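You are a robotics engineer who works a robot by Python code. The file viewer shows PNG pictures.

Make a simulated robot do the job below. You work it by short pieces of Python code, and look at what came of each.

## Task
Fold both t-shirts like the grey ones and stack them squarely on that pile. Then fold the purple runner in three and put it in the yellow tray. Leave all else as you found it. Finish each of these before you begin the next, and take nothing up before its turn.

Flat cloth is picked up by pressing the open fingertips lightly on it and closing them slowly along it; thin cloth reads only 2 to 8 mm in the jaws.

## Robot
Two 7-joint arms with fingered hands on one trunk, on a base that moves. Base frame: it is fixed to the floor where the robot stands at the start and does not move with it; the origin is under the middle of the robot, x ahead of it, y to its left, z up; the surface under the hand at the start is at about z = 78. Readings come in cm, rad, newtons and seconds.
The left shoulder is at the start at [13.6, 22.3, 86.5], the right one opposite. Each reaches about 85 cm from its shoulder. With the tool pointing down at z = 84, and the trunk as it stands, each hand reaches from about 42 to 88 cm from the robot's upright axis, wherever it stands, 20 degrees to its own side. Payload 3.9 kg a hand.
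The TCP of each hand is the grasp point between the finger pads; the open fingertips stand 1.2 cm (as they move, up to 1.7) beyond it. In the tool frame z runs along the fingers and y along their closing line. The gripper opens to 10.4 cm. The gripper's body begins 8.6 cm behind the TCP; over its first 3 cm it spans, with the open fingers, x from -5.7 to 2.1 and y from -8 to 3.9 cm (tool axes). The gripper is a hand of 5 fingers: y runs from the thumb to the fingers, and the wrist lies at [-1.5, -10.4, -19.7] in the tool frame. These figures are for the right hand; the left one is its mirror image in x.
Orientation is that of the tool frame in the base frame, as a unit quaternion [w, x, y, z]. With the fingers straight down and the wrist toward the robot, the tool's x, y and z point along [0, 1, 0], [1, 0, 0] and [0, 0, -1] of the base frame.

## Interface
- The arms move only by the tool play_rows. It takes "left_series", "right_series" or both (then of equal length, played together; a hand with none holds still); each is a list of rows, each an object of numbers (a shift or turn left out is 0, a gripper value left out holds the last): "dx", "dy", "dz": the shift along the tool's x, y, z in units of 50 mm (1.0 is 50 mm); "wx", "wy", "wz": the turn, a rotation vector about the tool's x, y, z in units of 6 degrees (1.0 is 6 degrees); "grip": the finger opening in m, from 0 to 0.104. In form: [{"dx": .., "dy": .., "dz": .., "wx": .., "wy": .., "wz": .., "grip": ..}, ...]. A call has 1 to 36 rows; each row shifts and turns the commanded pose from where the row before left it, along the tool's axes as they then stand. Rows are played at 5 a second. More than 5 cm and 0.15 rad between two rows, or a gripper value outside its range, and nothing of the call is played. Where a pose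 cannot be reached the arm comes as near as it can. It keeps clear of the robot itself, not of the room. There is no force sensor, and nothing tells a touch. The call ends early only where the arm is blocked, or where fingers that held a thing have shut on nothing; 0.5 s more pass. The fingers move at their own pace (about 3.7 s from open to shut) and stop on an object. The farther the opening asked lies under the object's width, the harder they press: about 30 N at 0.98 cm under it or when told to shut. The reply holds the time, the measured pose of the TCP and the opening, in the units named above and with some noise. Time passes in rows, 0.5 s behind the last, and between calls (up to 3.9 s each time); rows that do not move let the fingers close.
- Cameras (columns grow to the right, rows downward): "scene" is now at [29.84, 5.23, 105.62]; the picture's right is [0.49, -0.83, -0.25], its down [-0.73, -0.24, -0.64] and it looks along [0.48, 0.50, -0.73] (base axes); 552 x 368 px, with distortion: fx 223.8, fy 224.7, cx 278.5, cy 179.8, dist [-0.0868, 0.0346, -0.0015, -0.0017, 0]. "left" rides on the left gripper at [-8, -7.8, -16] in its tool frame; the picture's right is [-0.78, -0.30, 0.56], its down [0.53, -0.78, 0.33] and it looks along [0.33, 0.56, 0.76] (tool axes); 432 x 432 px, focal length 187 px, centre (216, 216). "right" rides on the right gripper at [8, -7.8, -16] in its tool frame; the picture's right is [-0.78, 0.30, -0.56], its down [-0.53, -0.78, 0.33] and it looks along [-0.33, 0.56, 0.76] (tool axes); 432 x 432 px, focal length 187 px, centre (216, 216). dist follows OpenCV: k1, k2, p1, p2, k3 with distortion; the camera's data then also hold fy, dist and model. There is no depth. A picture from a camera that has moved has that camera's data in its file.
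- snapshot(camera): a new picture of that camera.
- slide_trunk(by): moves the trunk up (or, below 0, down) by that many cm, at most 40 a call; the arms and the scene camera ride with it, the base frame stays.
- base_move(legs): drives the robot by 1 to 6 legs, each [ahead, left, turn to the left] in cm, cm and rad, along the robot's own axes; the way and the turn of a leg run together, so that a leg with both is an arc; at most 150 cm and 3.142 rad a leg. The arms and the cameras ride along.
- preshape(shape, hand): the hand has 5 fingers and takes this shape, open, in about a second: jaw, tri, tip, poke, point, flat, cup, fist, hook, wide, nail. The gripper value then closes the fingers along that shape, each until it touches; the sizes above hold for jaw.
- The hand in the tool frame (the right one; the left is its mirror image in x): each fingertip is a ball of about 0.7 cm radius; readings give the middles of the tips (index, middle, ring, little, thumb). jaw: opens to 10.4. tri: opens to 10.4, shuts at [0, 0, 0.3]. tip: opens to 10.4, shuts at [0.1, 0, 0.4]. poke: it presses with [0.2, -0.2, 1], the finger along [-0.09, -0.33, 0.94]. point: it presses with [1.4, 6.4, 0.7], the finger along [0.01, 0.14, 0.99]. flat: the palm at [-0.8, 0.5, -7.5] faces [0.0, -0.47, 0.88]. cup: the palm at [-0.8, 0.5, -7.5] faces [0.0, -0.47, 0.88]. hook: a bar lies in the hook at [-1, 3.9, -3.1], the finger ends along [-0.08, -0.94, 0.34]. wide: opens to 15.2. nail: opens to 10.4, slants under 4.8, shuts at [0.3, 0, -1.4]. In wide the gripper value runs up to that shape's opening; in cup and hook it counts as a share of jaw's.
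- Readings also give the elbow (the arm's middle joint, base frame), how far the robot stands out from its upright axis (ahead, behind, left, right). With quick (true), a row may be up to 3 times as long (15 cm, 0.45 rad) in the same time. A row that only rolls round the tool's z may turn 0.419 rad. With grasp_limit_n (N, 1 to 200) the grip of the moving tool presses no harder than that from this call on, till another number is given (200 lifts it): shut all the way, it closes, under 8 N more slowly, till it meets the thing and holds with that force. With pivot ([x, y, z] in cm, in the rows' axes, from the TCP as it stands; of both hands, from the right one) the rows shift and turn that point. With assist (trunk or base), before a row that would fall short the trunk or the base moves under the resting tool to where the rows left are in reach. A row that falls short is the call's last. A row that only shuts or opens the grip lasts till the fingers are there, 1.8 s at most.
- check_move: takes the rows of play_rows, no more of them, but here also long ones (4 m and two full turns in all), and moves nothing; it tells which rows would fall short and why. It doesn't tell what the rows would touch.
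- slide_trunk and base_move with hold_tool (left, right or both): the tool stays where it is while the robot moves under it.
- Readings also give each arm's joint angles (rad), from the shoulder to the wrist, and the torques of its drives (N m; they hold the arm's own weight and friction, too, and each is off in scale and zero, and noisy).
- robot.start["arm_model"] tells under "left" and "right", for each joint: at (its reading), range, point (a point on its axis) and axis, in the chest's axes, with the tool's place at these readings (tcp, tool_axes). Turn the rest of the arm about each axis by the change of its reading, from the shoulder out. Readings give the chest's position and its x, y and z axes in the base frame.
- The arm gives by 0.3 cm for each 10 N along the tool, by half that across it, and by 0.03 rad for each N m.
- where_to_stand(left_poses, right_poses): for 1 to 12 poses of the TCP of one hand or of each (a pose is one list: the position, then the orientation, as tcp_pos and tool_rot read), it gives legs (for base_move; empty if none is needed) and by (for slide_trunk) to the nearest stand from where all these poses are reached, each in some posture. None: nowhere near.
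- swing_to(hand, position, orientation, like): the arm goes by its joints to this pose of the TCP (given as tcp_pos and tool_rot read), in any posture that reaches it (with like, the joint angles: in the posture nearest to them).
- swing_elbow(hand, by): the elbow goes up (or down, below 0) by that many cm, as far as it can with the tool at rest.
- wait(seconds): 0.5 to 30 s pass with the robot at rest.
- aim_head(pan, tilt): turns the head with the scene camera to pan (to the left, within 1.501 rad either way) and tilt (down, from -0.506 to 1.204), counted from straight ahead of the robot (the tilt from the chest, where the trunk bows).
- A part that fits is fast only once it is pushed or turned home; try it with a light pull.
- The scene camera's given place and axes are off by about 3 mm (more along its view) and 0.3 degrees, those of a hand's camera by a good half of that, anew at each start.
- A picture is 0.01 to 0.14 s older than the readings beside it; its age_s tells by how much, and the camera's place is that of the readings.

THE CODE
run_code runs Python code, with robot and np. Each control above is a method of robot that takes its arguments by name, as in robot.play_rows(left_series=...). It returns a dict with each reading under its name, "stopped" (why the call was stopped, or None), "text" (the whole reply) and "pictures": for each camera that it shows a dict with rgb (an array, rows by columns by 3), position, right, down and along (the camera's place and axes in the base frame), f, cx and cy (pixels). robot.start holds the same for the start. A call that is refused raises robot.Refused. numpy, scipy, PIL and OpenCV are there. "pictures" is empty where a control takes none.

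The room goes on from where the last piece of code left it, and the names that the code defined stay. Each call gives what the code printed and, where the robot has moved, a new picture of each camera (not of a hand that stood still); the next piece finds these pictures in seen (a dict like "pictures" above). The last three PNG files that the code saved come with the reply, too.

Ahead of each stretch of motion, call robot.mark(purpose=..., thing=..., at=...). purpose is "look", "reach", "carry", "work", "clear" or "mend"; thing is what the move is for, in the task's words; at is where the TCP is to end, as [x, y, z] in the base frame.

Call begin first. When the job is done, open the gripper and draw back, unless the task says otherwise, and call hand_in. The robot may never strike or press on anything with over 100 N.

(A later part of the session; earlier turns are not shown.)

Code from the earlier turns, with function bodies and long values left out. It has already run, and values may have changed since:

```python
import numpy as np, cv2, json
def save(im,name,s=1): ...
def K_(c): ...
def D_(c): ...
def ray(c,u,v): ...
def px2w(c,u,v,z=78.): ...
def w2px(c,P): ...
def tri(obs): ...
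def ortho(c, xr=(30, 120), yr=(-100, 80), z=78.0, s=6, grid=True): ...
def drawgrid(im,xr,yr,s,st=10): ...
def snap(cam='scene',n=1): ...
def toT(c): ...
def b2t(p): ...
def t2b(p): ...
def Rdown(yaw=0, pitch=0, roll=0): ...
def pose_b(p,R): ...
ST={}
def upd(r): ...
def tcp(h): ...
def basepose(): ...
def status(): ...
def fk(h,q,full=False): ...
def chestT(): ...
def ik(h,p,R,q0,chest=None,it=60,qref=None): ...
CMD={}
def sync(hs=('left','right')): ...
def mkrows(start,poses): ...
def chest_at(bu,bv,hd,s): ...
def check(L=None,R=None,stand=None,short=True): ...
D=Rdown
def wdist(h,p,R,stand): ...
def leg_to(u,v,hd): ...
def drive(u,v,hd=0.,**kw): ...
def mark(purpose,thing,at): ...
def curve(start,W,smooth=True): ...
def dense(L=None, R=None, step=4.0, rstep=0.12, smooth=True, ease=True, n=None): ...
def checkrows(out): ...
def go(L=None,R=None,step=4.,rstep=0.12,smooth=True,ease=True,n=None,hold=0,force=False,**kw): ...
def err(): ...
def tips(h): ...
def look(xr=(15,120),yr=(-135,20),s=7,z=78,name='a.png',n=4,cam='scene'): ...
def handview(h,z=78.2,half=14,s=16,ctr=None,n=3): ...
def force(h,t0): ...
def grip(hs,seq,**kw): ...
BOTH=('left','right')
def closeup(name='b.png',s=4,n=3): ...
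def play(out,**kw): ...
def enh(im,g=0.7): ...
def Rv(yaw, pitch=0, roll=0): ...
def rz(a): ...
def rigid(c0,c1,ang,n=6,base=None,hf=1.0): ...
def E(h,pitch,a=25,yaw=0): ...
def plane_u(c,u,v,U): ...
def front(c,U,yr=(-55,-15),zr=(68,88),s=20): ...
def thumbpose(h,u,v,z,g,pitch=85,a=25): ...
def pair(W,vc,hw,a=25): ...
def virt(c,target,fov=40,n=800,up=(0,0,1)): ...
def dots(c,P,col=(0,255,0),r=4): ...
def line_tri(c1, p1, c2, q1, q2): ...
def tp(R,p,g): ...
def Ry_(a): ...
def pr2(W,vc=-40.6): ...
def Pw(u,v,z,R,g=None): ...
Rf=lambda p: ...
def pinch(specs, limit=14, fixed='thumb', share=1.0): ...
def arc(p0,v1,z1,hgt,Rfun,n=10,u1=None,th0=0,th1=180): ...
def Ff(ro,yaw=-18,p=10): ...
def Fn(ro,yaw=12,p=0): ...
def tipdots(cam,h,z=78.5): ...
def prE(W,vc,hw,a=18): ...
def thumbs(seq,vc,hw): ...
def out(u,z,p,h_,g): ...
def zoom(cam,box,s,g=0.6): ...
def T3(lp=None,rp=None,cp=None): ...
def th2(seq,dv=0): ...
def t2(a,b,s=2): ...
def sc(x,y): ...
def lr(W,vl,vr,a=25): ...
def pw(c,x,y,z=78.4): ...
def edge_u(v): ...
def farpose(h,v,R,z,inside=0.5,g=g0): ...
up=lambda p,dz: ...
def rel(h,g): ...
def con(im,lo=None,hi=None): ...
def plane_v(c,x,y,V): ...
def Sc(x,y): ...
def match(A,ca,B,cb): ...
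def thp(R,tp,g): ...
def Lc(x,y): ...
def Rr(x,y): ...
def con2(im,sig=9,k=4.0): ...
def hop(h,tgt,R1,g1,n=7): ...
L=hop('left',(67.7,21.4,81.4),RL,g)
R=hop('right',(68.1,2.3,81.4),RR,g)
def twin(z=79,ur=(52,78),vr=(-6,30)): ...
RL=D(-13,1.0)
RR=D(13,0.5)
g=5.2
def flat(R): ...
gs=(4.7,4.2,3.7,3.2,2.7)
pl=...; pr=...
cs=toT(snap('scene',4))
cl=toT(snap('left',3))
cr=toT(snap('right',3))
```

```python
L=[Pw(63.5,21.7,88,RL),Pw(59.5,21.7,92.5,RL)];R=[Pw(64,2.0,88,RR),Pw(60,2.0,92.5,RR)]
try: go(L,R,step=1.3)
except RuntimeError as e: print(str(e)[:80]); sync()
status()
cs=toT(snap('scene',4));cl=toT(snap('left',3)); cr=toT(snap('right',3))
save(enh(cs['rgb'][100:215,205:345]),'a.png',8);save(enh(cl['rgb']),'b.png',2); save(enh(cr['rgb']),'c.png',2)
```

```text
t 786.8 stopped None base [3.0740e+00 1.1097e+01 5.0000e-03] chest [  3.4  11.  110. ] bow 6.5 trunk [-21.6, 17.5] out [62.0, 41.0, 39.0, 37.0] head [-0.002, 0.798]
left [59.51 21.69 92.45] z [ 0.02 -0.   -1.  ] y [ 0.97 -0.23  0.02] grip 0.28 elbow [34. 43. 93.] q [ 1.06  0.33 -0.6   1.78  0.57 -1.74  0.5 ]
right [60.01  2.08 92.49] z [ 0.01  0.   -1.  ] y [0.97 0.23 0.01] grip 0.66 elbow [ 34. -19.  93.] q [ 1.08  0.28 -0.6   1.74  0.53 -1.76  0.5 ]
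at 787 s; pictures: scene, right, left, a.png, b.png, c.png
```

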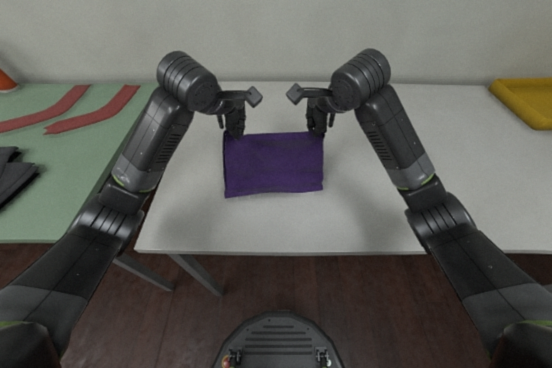

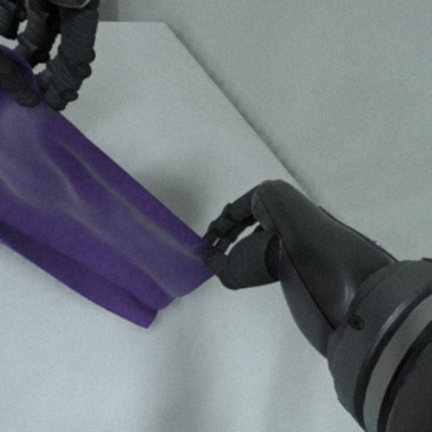

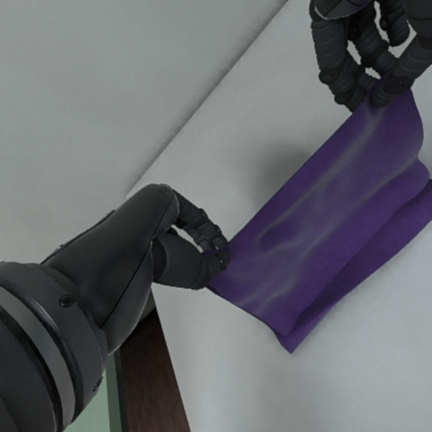

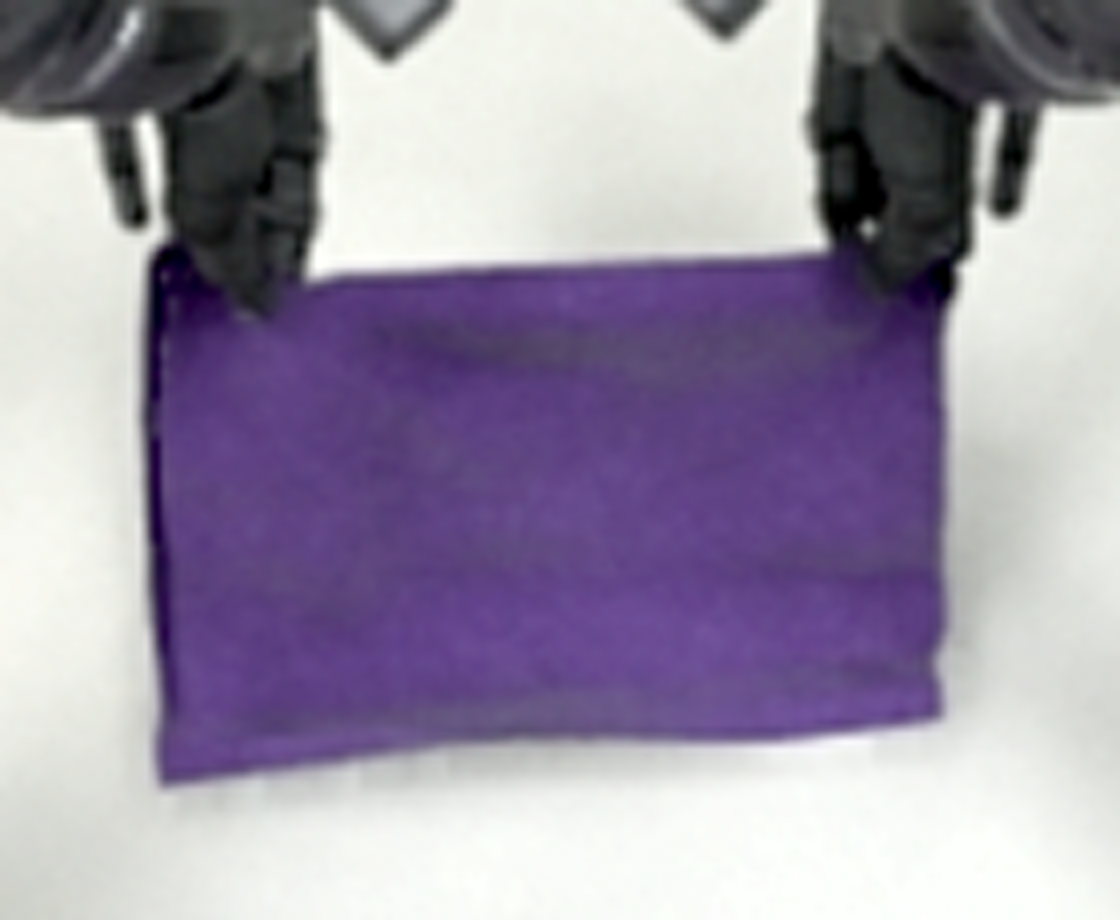

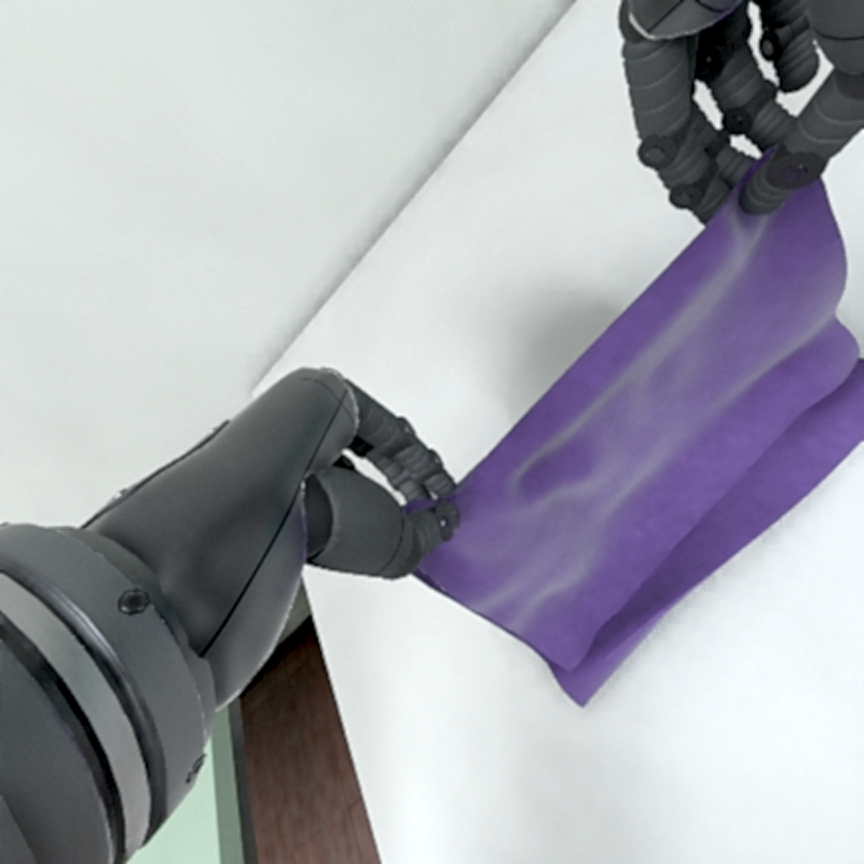

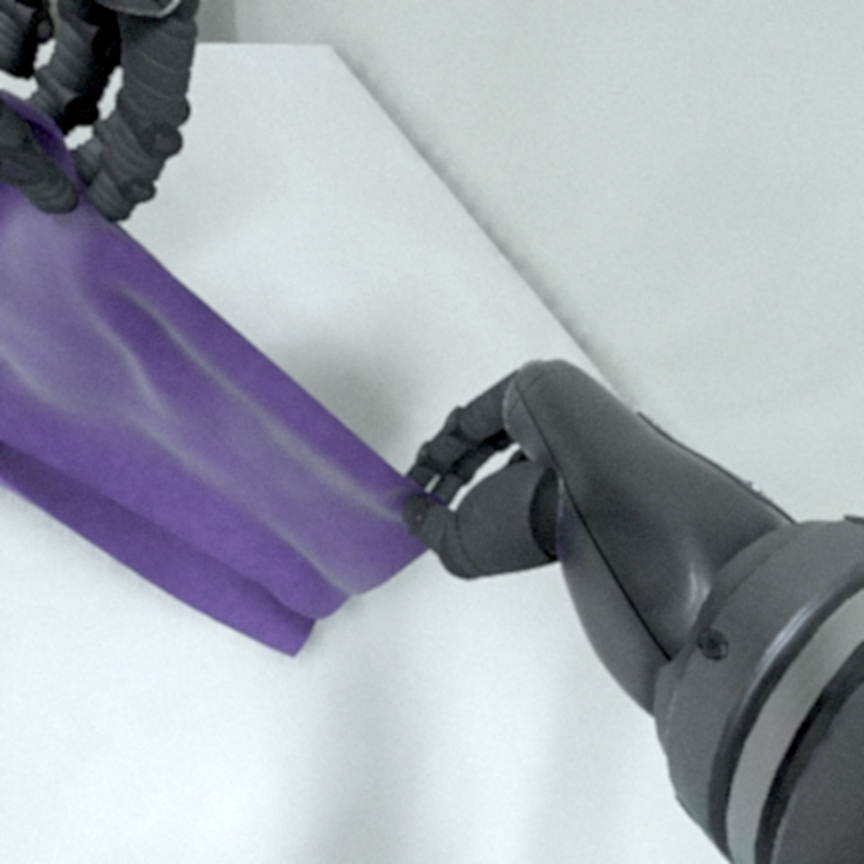

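```python
L=[Pw(57.5,21.7,96,D(-13,4)),Pw(57,21.7,101,D(-13,12))];R=[Pw(57.5,2.0,96,D(13,4)),Pw(57,2.0,101,D(13,12))]
try: go(L,R,step=1.2)
except RuntimeError as e: print(str(e)[:80]); sync()
status()
cs=toT(snap('scene',4));cl=toT(snap('left',3)); cr=toT(snap('right',3))
save(enh(cs['rgb'][70:215,195:355]),'a.png',7);save(enh(cl['rgb']),'b.png',2); save(enh(cr['rgb']),'c.png',2)
```

```text
t 789.5 stopped None base [3.0740e+00 1.1097e+01 5.0000e-03] chest [  3.4  11.  110. ] bow 6.5 trunk [-21.6, 17.5] out [59.0, 41.0, 40.0, 38.0] head [-0.002, 0.798]
left [ 56.98  21.68 100.97] z [ 0.2  -0.05 -0.98] y [ 0.95 -0.22  0.21] grip 0.28 elbow [34. 44. 95.] q [ 1.14  0.36 -0.55  1.99  0.57 -1.82  0.57]
right [ 57.02   2.06 100.93] z [ 0.2   0.05 -0.98] y [0.95 0.22 0.21] grip 0.66 elbow [ 35. -20.  95.] q [ 1.14  0.31 -0.56  1.98  0.52 -1.84  0.58]
at 791 s; pictures: scene, right, left, a.png, b.png, c.png
```

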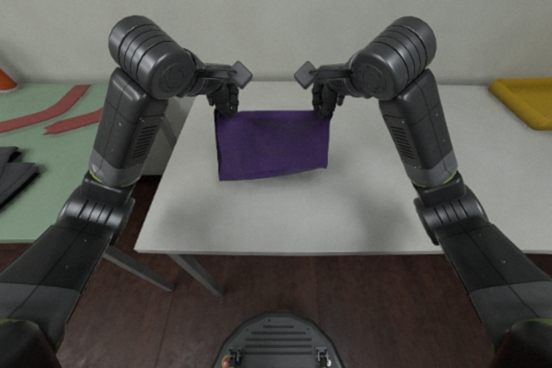

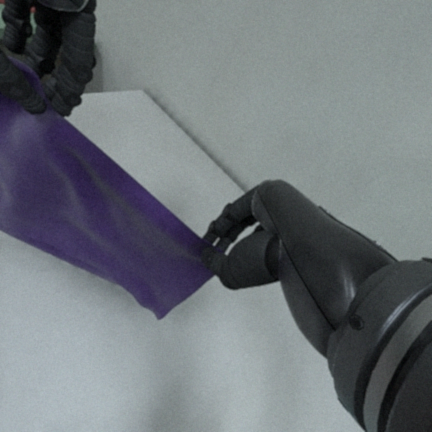

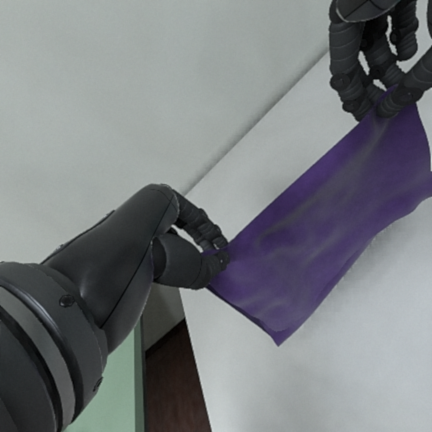

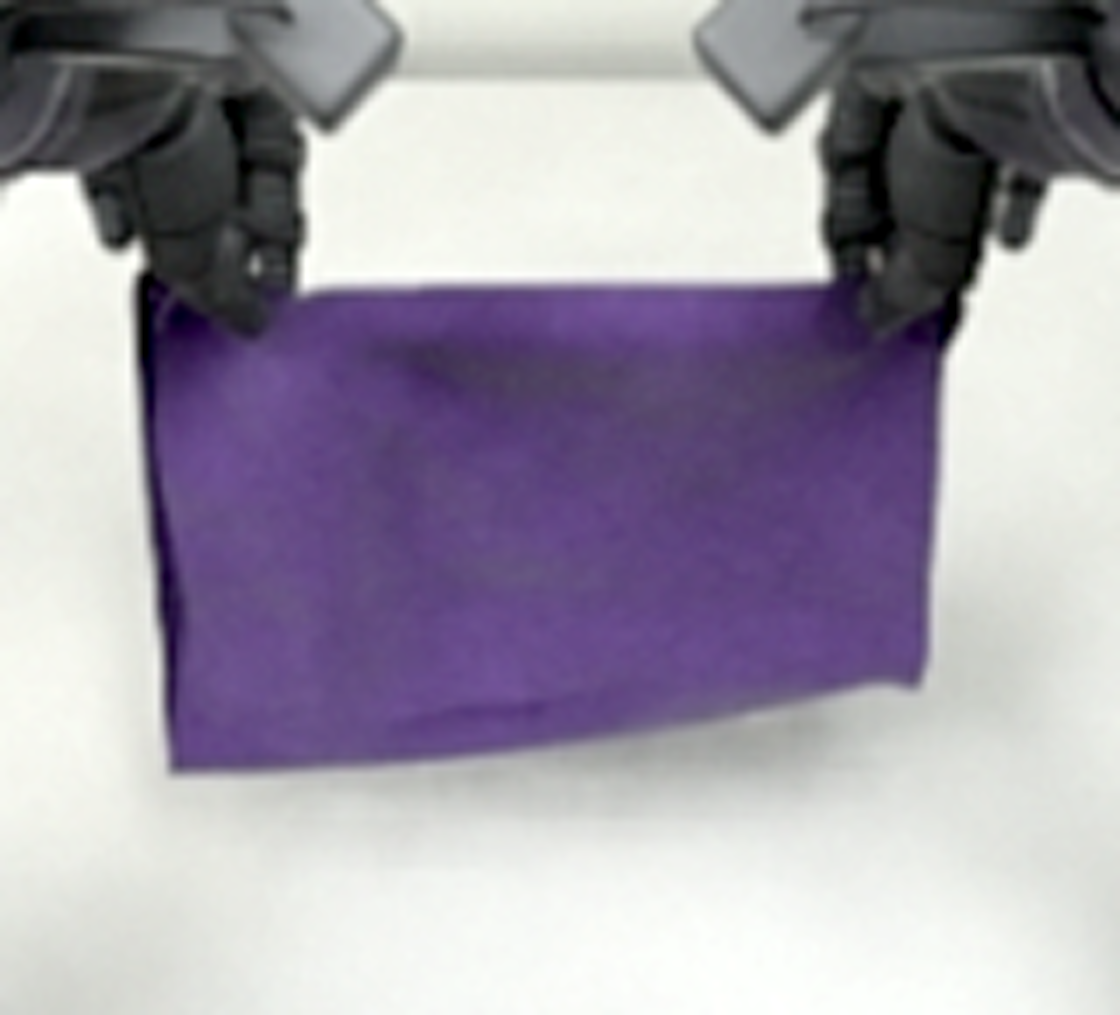

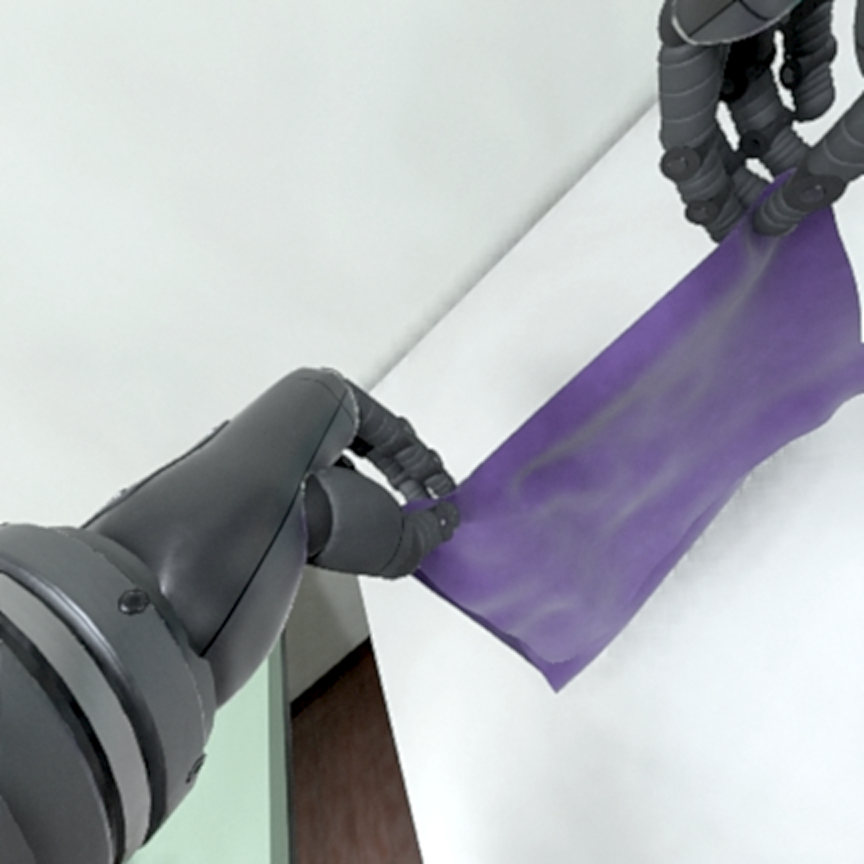

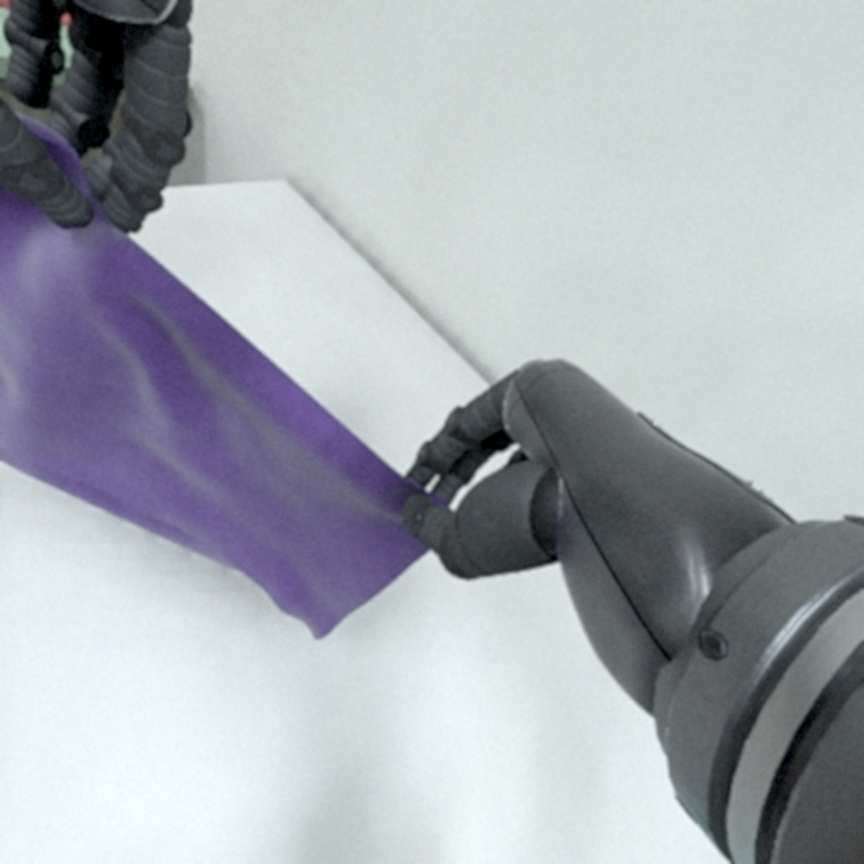

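```python
def Sc(x,y): return (cs,195+x/7-.43,70+y/7-.43)
print('BL',tri([Sc(172,772),(cl,557/2-.25,691/2-.25)]))
print('BR',tri([Sc(920,688),(cr,321/2-.25,639/2-.25)]))
cs2=toT(snap('scene',8));cl2=toT(snap('left',8)); cr2=toT(snap('right',8))
save(con2(cs2['rgb'][100:195,205:345],5,4),'a.png',8)
save(con2(cl2['rgb'][80:360,190:432],6,3),'b.png',4); save(con2(cr2['rgb'][50:330,0:240],6,3),'c.png',4)
print(np.abs(cs2['rgb'][100:195,205:345].astype(int)-cs['rgb'][100:195,205:345]).max())
```

```text
BL (array([51.63586297, 26.74449451, 83.73121039]), [array([-0.1, -0. ]), array([ 0.1, -0.1])])
BR (array([54.07975971, -1.44337684, 85.84954701]), [array([ 0.5, -0.1]), array([-0.8, -0.4])])
22
at 791 s; pictures: a.png, b.png, c.png
```

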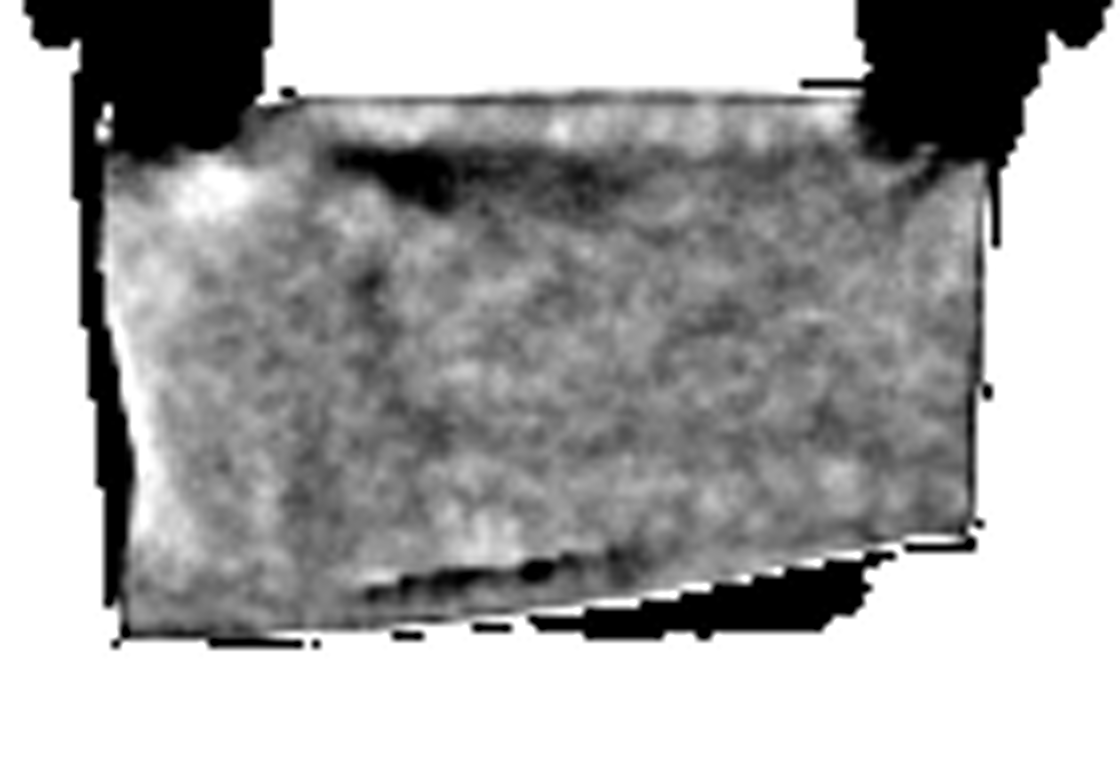

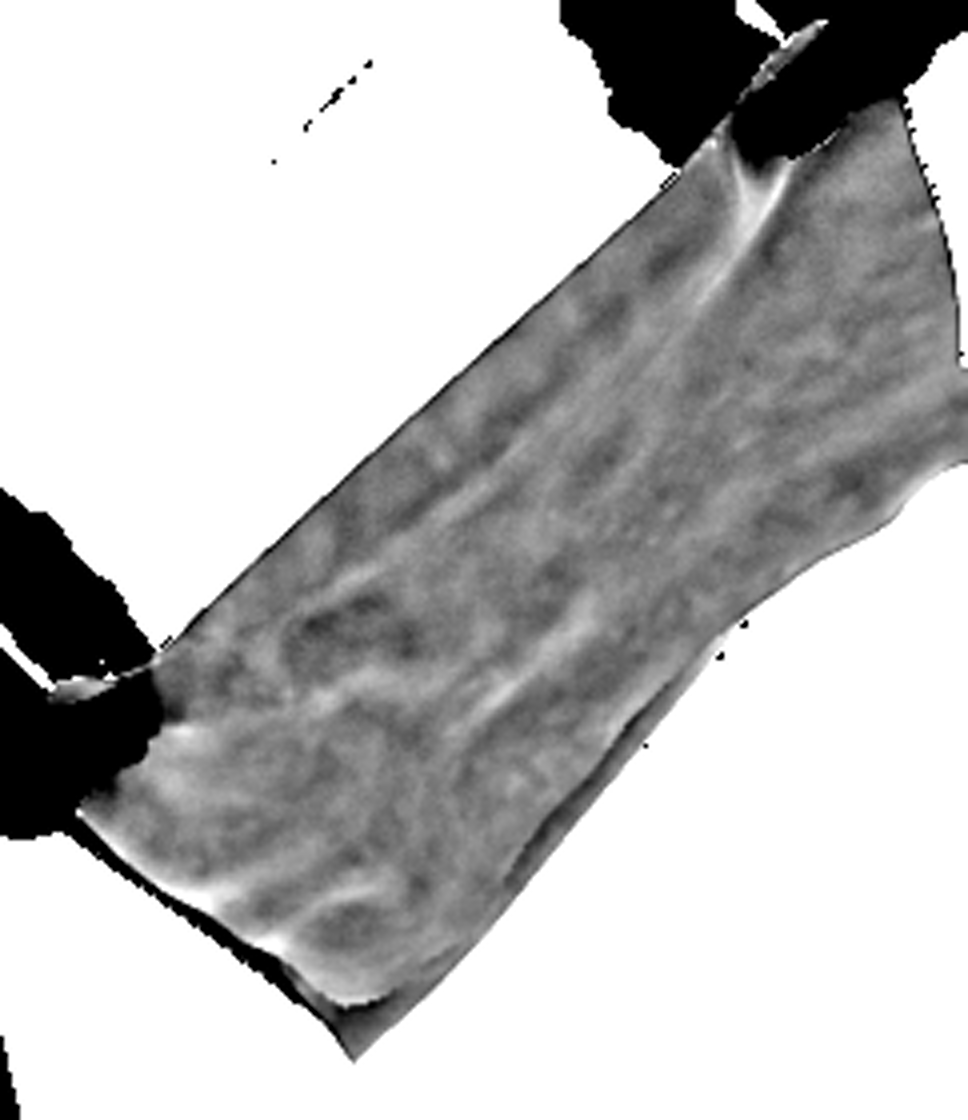

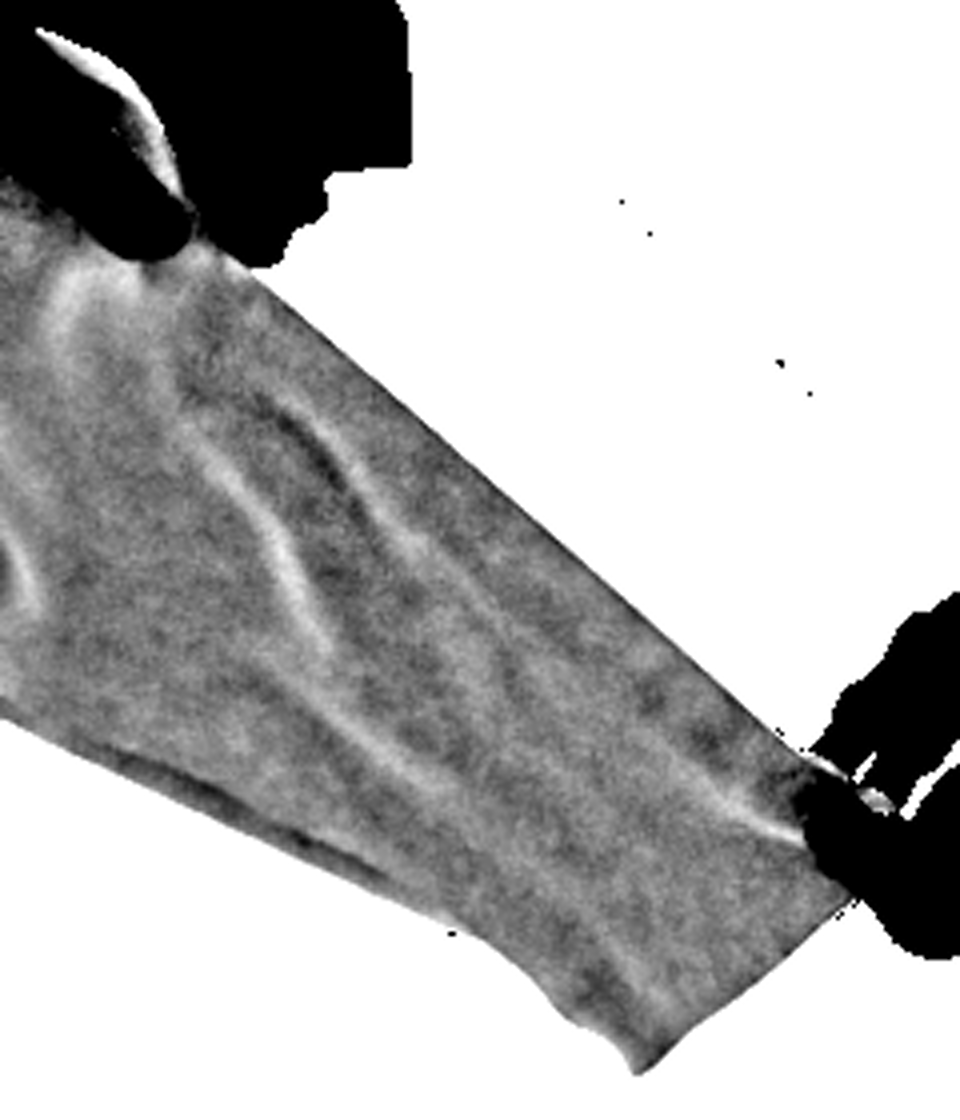

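```python
vT=-103.5; hwT=9.85
def two(W,vc=vT,hw=None,yaw=13):
    hw=hw or hwT
    return [Pw(u,vc+hw,z,D(-yaw,p)) for u,z,p in W],[Pw(u,vc-hw,z,D(yaw,p)) for u,z,p in W]
for bu in (15,16.5):
  for s in (21.6,18,15):
    for p in (15,22,30):
        best=None
        for u in (97,98.5,100,101.5,103):
            L,R=two([(88,100,20),(u,82,p)])
            if check(L,R,stand=(bu,-101.5,0,s)).startswith('every'): best=u
            else: break
        print(bu,s,p,best,end=' | ')
    print()
```

```text
15 21.6 15 None | 15 21.6 22 97 | 15 21.6 30 98.5 | 
15 18 15 97 | 15 18 22 100 | 15 18 30 101.5 | 
15 15 15 100 | 15 15 22 101.5 | 15 15 30 103 | 
16.5 21.6 15 97 | 16.5 21.6 22 98.5 | 16.5 21.6 30 100 | 
16.5 18 15 98.5 | 16.5 18 22 101.5 | 16.5 18 30 103 | 
16.5 15 15 101.5 | 16.5 15 22 103 | 16.5 15 30 103 |
at 791 s; pictures: scene
```

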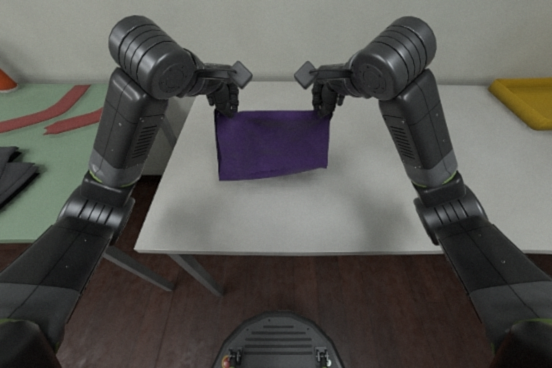

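```python
mark('carry','purple runner',(79,vT+hwT,111))
L=[Pw(63,21.2,106,D(-13,17)),Pw(75,19.2,111,D(-13,22))];R=[Pw(63,1.5,106,D(13,17)),Pw(75,-0.5,111,D(13,22))]
print(check(L,R))
go(L,R,step=2.2)
status()
if min(ST['left_grip_width'],ST['right_grip_width'])>0.1:
    drive(7.0,-101.6,0.0); status()
cs=toT(snap('scene',4));cl=toT(snap('left',3)); cr=toT(snap('right',3))
save(enh(cs['rgb']),'a.png',2.5)
```

```text
every row is in reach
t 793.6 stopped None base [3.0740e+00 1.1097e+01 5.0000e-03] chest [  3.5  11.  110. ] bow 6.5 trunk [-21.6, 17.5] out [76.0, 41.0, 33.0, 35.0] head [-0.002, 0.798]
left [ 74.98  19.15 111.01] z [ 0.37 -0.08 -0.93] y [ 0.9  -0.21  0.38] grip 0.24 elbow [ 39.  37. 105.] q [ 1.5   0.14 -0.57  1.2   0.5  -1.36  0.31]
right [ 74.98  -0.48 111.04] z [ 0.37  0.08 -0.93] y [0.9  0.21 0.38] grip 0.66 elbow [ 39. -17. 105.] q [ 1.48  0.2  -0.51  1.23  0.52 -1.38  0.25]
t 800.0 stopped None base [ 7.03800e+00 -1.00802e+02 -4.00000e-03] chest [   7.3 -100.8  110. ] bow 6.5 trunk [-21.6, 17.5] out [76.0, 41.0, 34.0, 35.0] head [-0.002, 0.798]
left [ 78.84 -93.02 110.94] z [ 0.37 -0.09 -0.93] y [ 0.9  -0.22  0.38] grip 0.24 elbow [ 43. -75. 105.] q [ 1.5   0.15 -0.57  1.2   0.5  -1.36  0.31]
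right [  78.72 -112.65  111.  ] z [ 0.37  0.08 -0.93] y [0.9  0.21 0.38] grip 0.66 elbow [  43. -129.  105.] q [ 1.48  0.2  -0.52  1.23  0.52 -1.38  0.25]
at 800 s; pictures: scene, right, left, a.png
```

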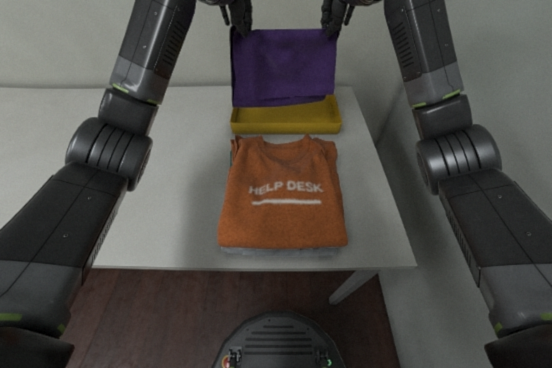

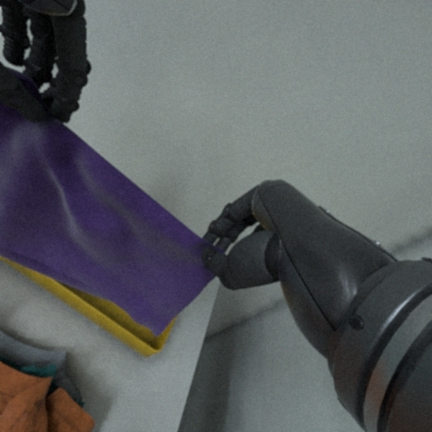

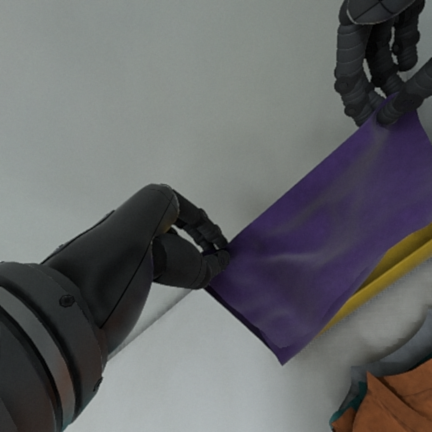

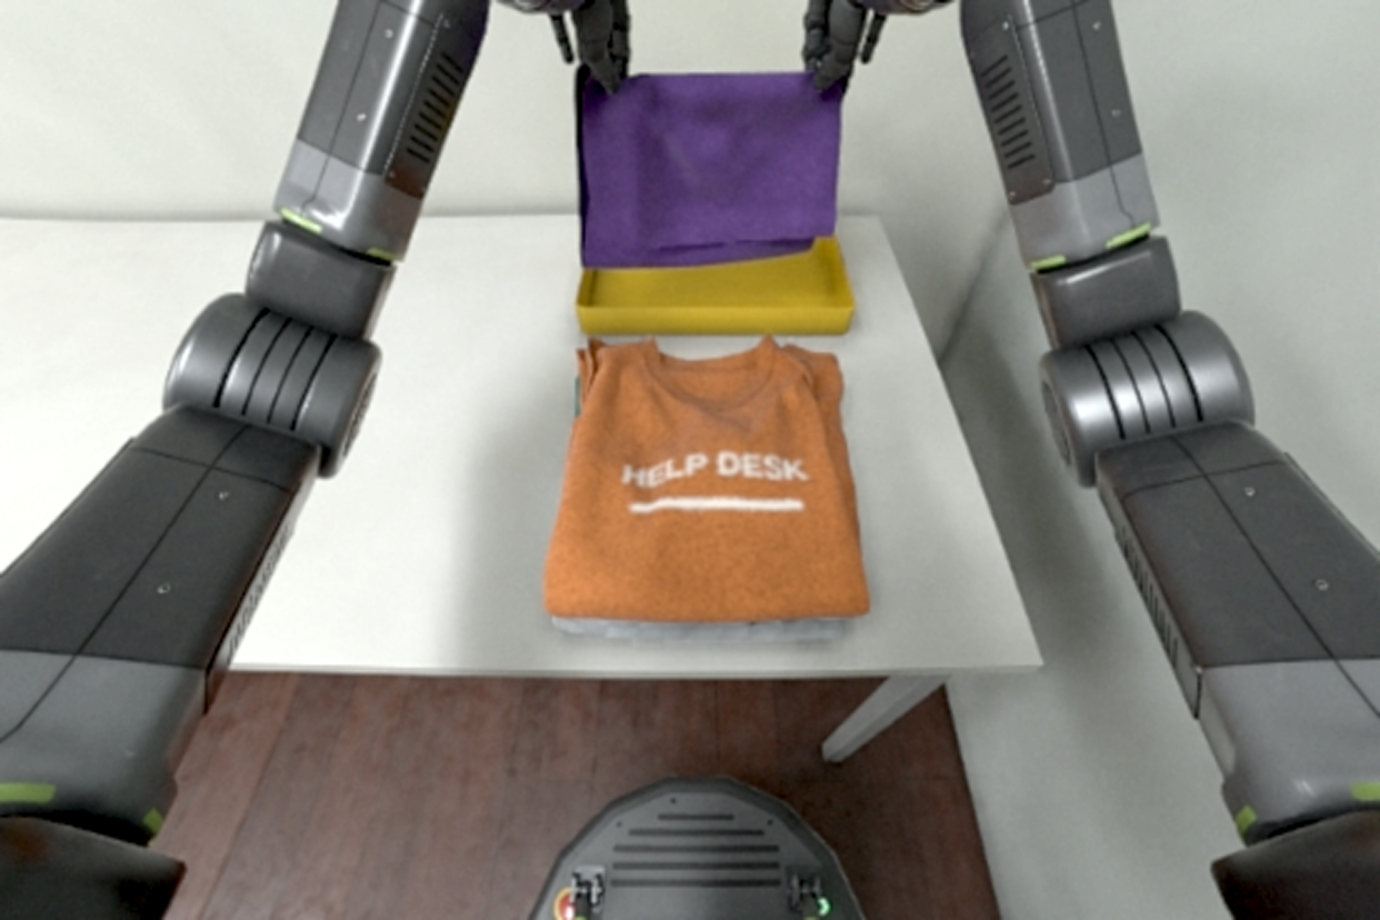

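```python
status()
cs=toT(snap('scene',6));cl=toT(snap('left',4)); cr=toT(snap('right',4))
save(enh(cs['rgb'][80:190,215:360]),'a.png',8); save(enh(cl['rgb'][180:432,200:432]),'b.png',4); save(enh(cr['rgb'][200:432,0:232]),'c.png',4)
print('leg foot',np.round(px2w(cs,832/2.5,757/2.5,0),1),' base front',np.round(px2w(cs,700/2.5,777/2.5,22),1))
for x,y in ((578,305),(853,306),(580,333),(850,333)): print((x,y),np.round(px2w(cs,x/2.5-.3,y/2.5-.3,83.1 if y<320 else 78),1))
```

```text
t 800.0 stopped None base [ 7.03800e+00 -1.00802e+02 -4.00000e-03] chest [   7.3 -100.8  110. ] bow 6.5 trunk [-21.6, 17.5] out [76.0, 41.0, 34.0, 35.0] head [-0.002, 0.798]
left [ 78.84 -93.02 110.94] z [ 0.37 -0.09 -0.93] y [ 0.9  -0.22  0.38] grip 0.24 elbow [ 43. -75. 105.] q [ 1.5   0.15 -0.57  1.2   0.5  -1.36  0.31]
right [  78.72 -112.65  111.  ] z [ 0.37  0.08 -0.93] y [0.9  0.21 0.38] grip 0.66 elbow [  43. -129.  105.] q [ 1.48  0.2  -0.52  1.23  0.52 -1.38  0.25]
leg foot [  38.5 -129.7    0. ]  base front [  32.5 -101.7   22. ]
(578, 305) [ 80.5 -85.2  83.1]
(853, 306) [  80.3 -122.1   83.1]
(580, 333) [ 80.8 -84.6  78. ]
(850, 333) [  80.8 -122.9   78. ]
at 800 s; pictures: a.png, b.png, c.png
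```

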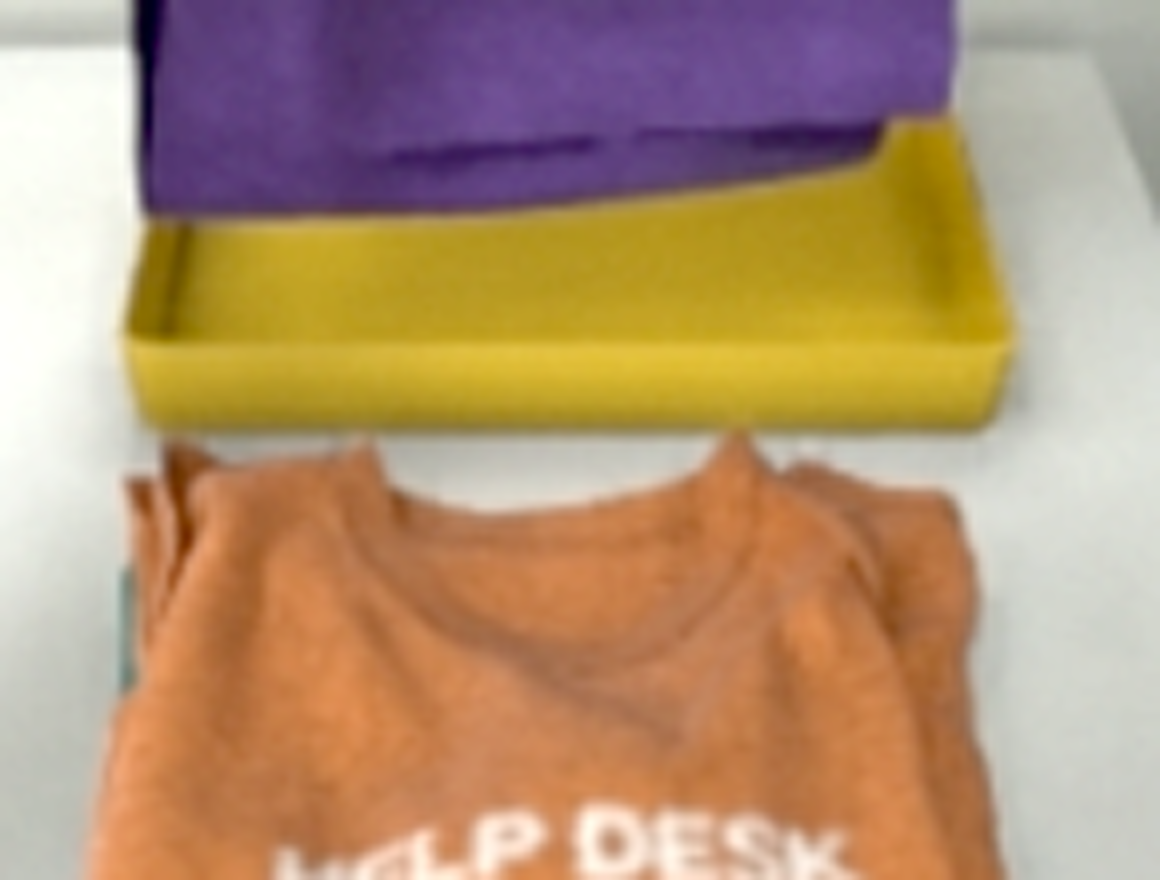

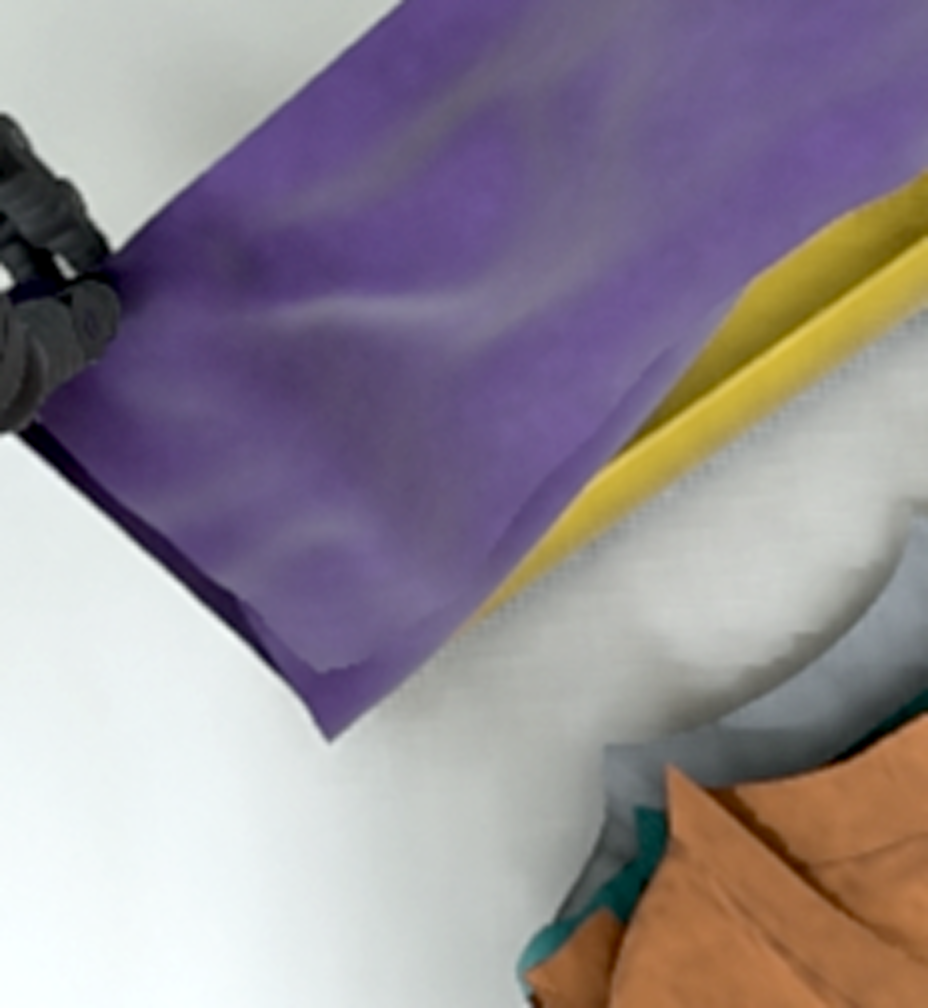

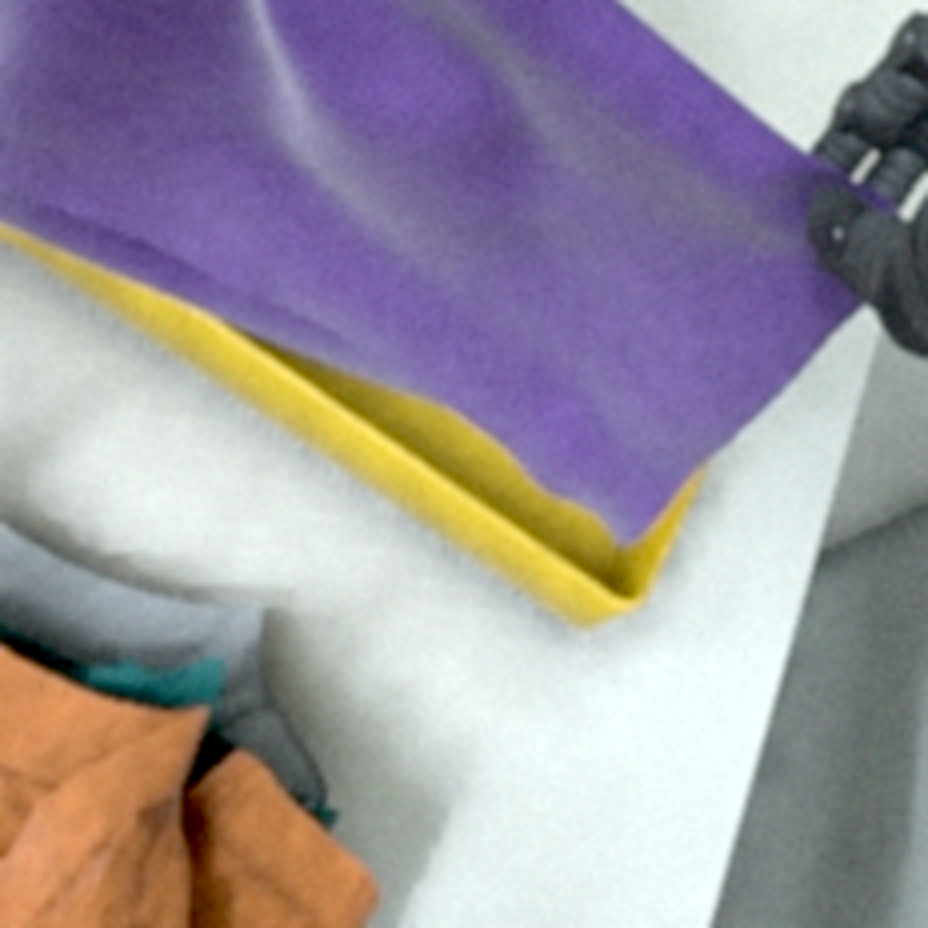

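```python
def Sc(x,y): return (cs,215+x/8-.44,80+y/8-.44)
def Lc(x,y): return (cl,200+x/4-.38,180+y/4-.38)
def Rr(x,y): return (cr,x/4-.38,200+y/4-.38)
for nm,o in (('collar R',[Sc(740,428),Rr(210,708)]),('collar L',[Sc(368,438),Lc(670,765)]),('shoulder R',[Sc(955,495),Rr(378,890)]),('BL',[Sc(147,217),Lc(330,742)]),('BR flap',[Sc(950,118),Rr(625,548)]),('rim R',[Sc(1012,338),Rr(643,600)])):
    r=tri(o); print(nm,np.round(r[0],1),r[1])
print([np.round(plane_u(*Sc(878,160),U),1) for U in (76,78,80,82)])
mark('carry','purple runner',(88,vT+hwT,111))
drive(15.8,-101.3,0.0); status()
cs=toT(snap('scene',4))
save(enh(cs['rgb']),'a.png',2.5)
```

```text
collar R [  69.9 -109.4   87.2] [array([0.1, 0. ]), array([-0.2, -0.2])]
collar L [ 71.2 -95.8  85.5] [array([ 0.1, -0. ]), array([-0.2,  0.2])]
shoulder R [  68.8 -117.5   85. ] [array([-0.1,  0. ]), array([0.2, 0.1])]
BL [ 74.3 -88.1  93.2] [array([-0.5, -0.1]), array([ 1. , -0.5])]
BR flap [  76.1 -116.4   95.9] [array([-0.3,  0. ]), array([0.4, 0.3])]
rim R [  80.4 -122.2   83.1] [array([ 0.1, -0. ]), array([-0.2, -0.1])]
[array([  76. , -114.2,   94.3]), array([  78. , -114.6,   93. ]), array([  80. , -115.1,   91.7]), array([  82. , -115.6,   90.5])]
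t 802.2 stopped None base [ 1.50530e+01 -1.01455e+02 -1.00000e-03] chest [  15.8 -101.4  110. ] bow 6.5 trunk [-21.6, 17.5] out [76.0, 41.0, 33.0, 35.0] head [-0.002, 0.798]
left [ 87.27 -93.37 111.04] z [ 0.37 -0.09 -0.93] y [ 0.9  -0.21  0.38] grip 0.24 elbow [ 52. -75. 105.] q [ 1.5   0.15 -0.57  1.2   0.5  -1.36  0.31]
right [  87.21 -112.95  111.06] z [ 0.37  0.08 -0.93] y [0.9  0.21 0.38] grip 0.66 elbow [  52. -129.  105.] q [ 1.48  0.2  -0.52  1.23  0.52 -1.38  0.25]
at 803 s; pictures: scene, right, left, a.png
```

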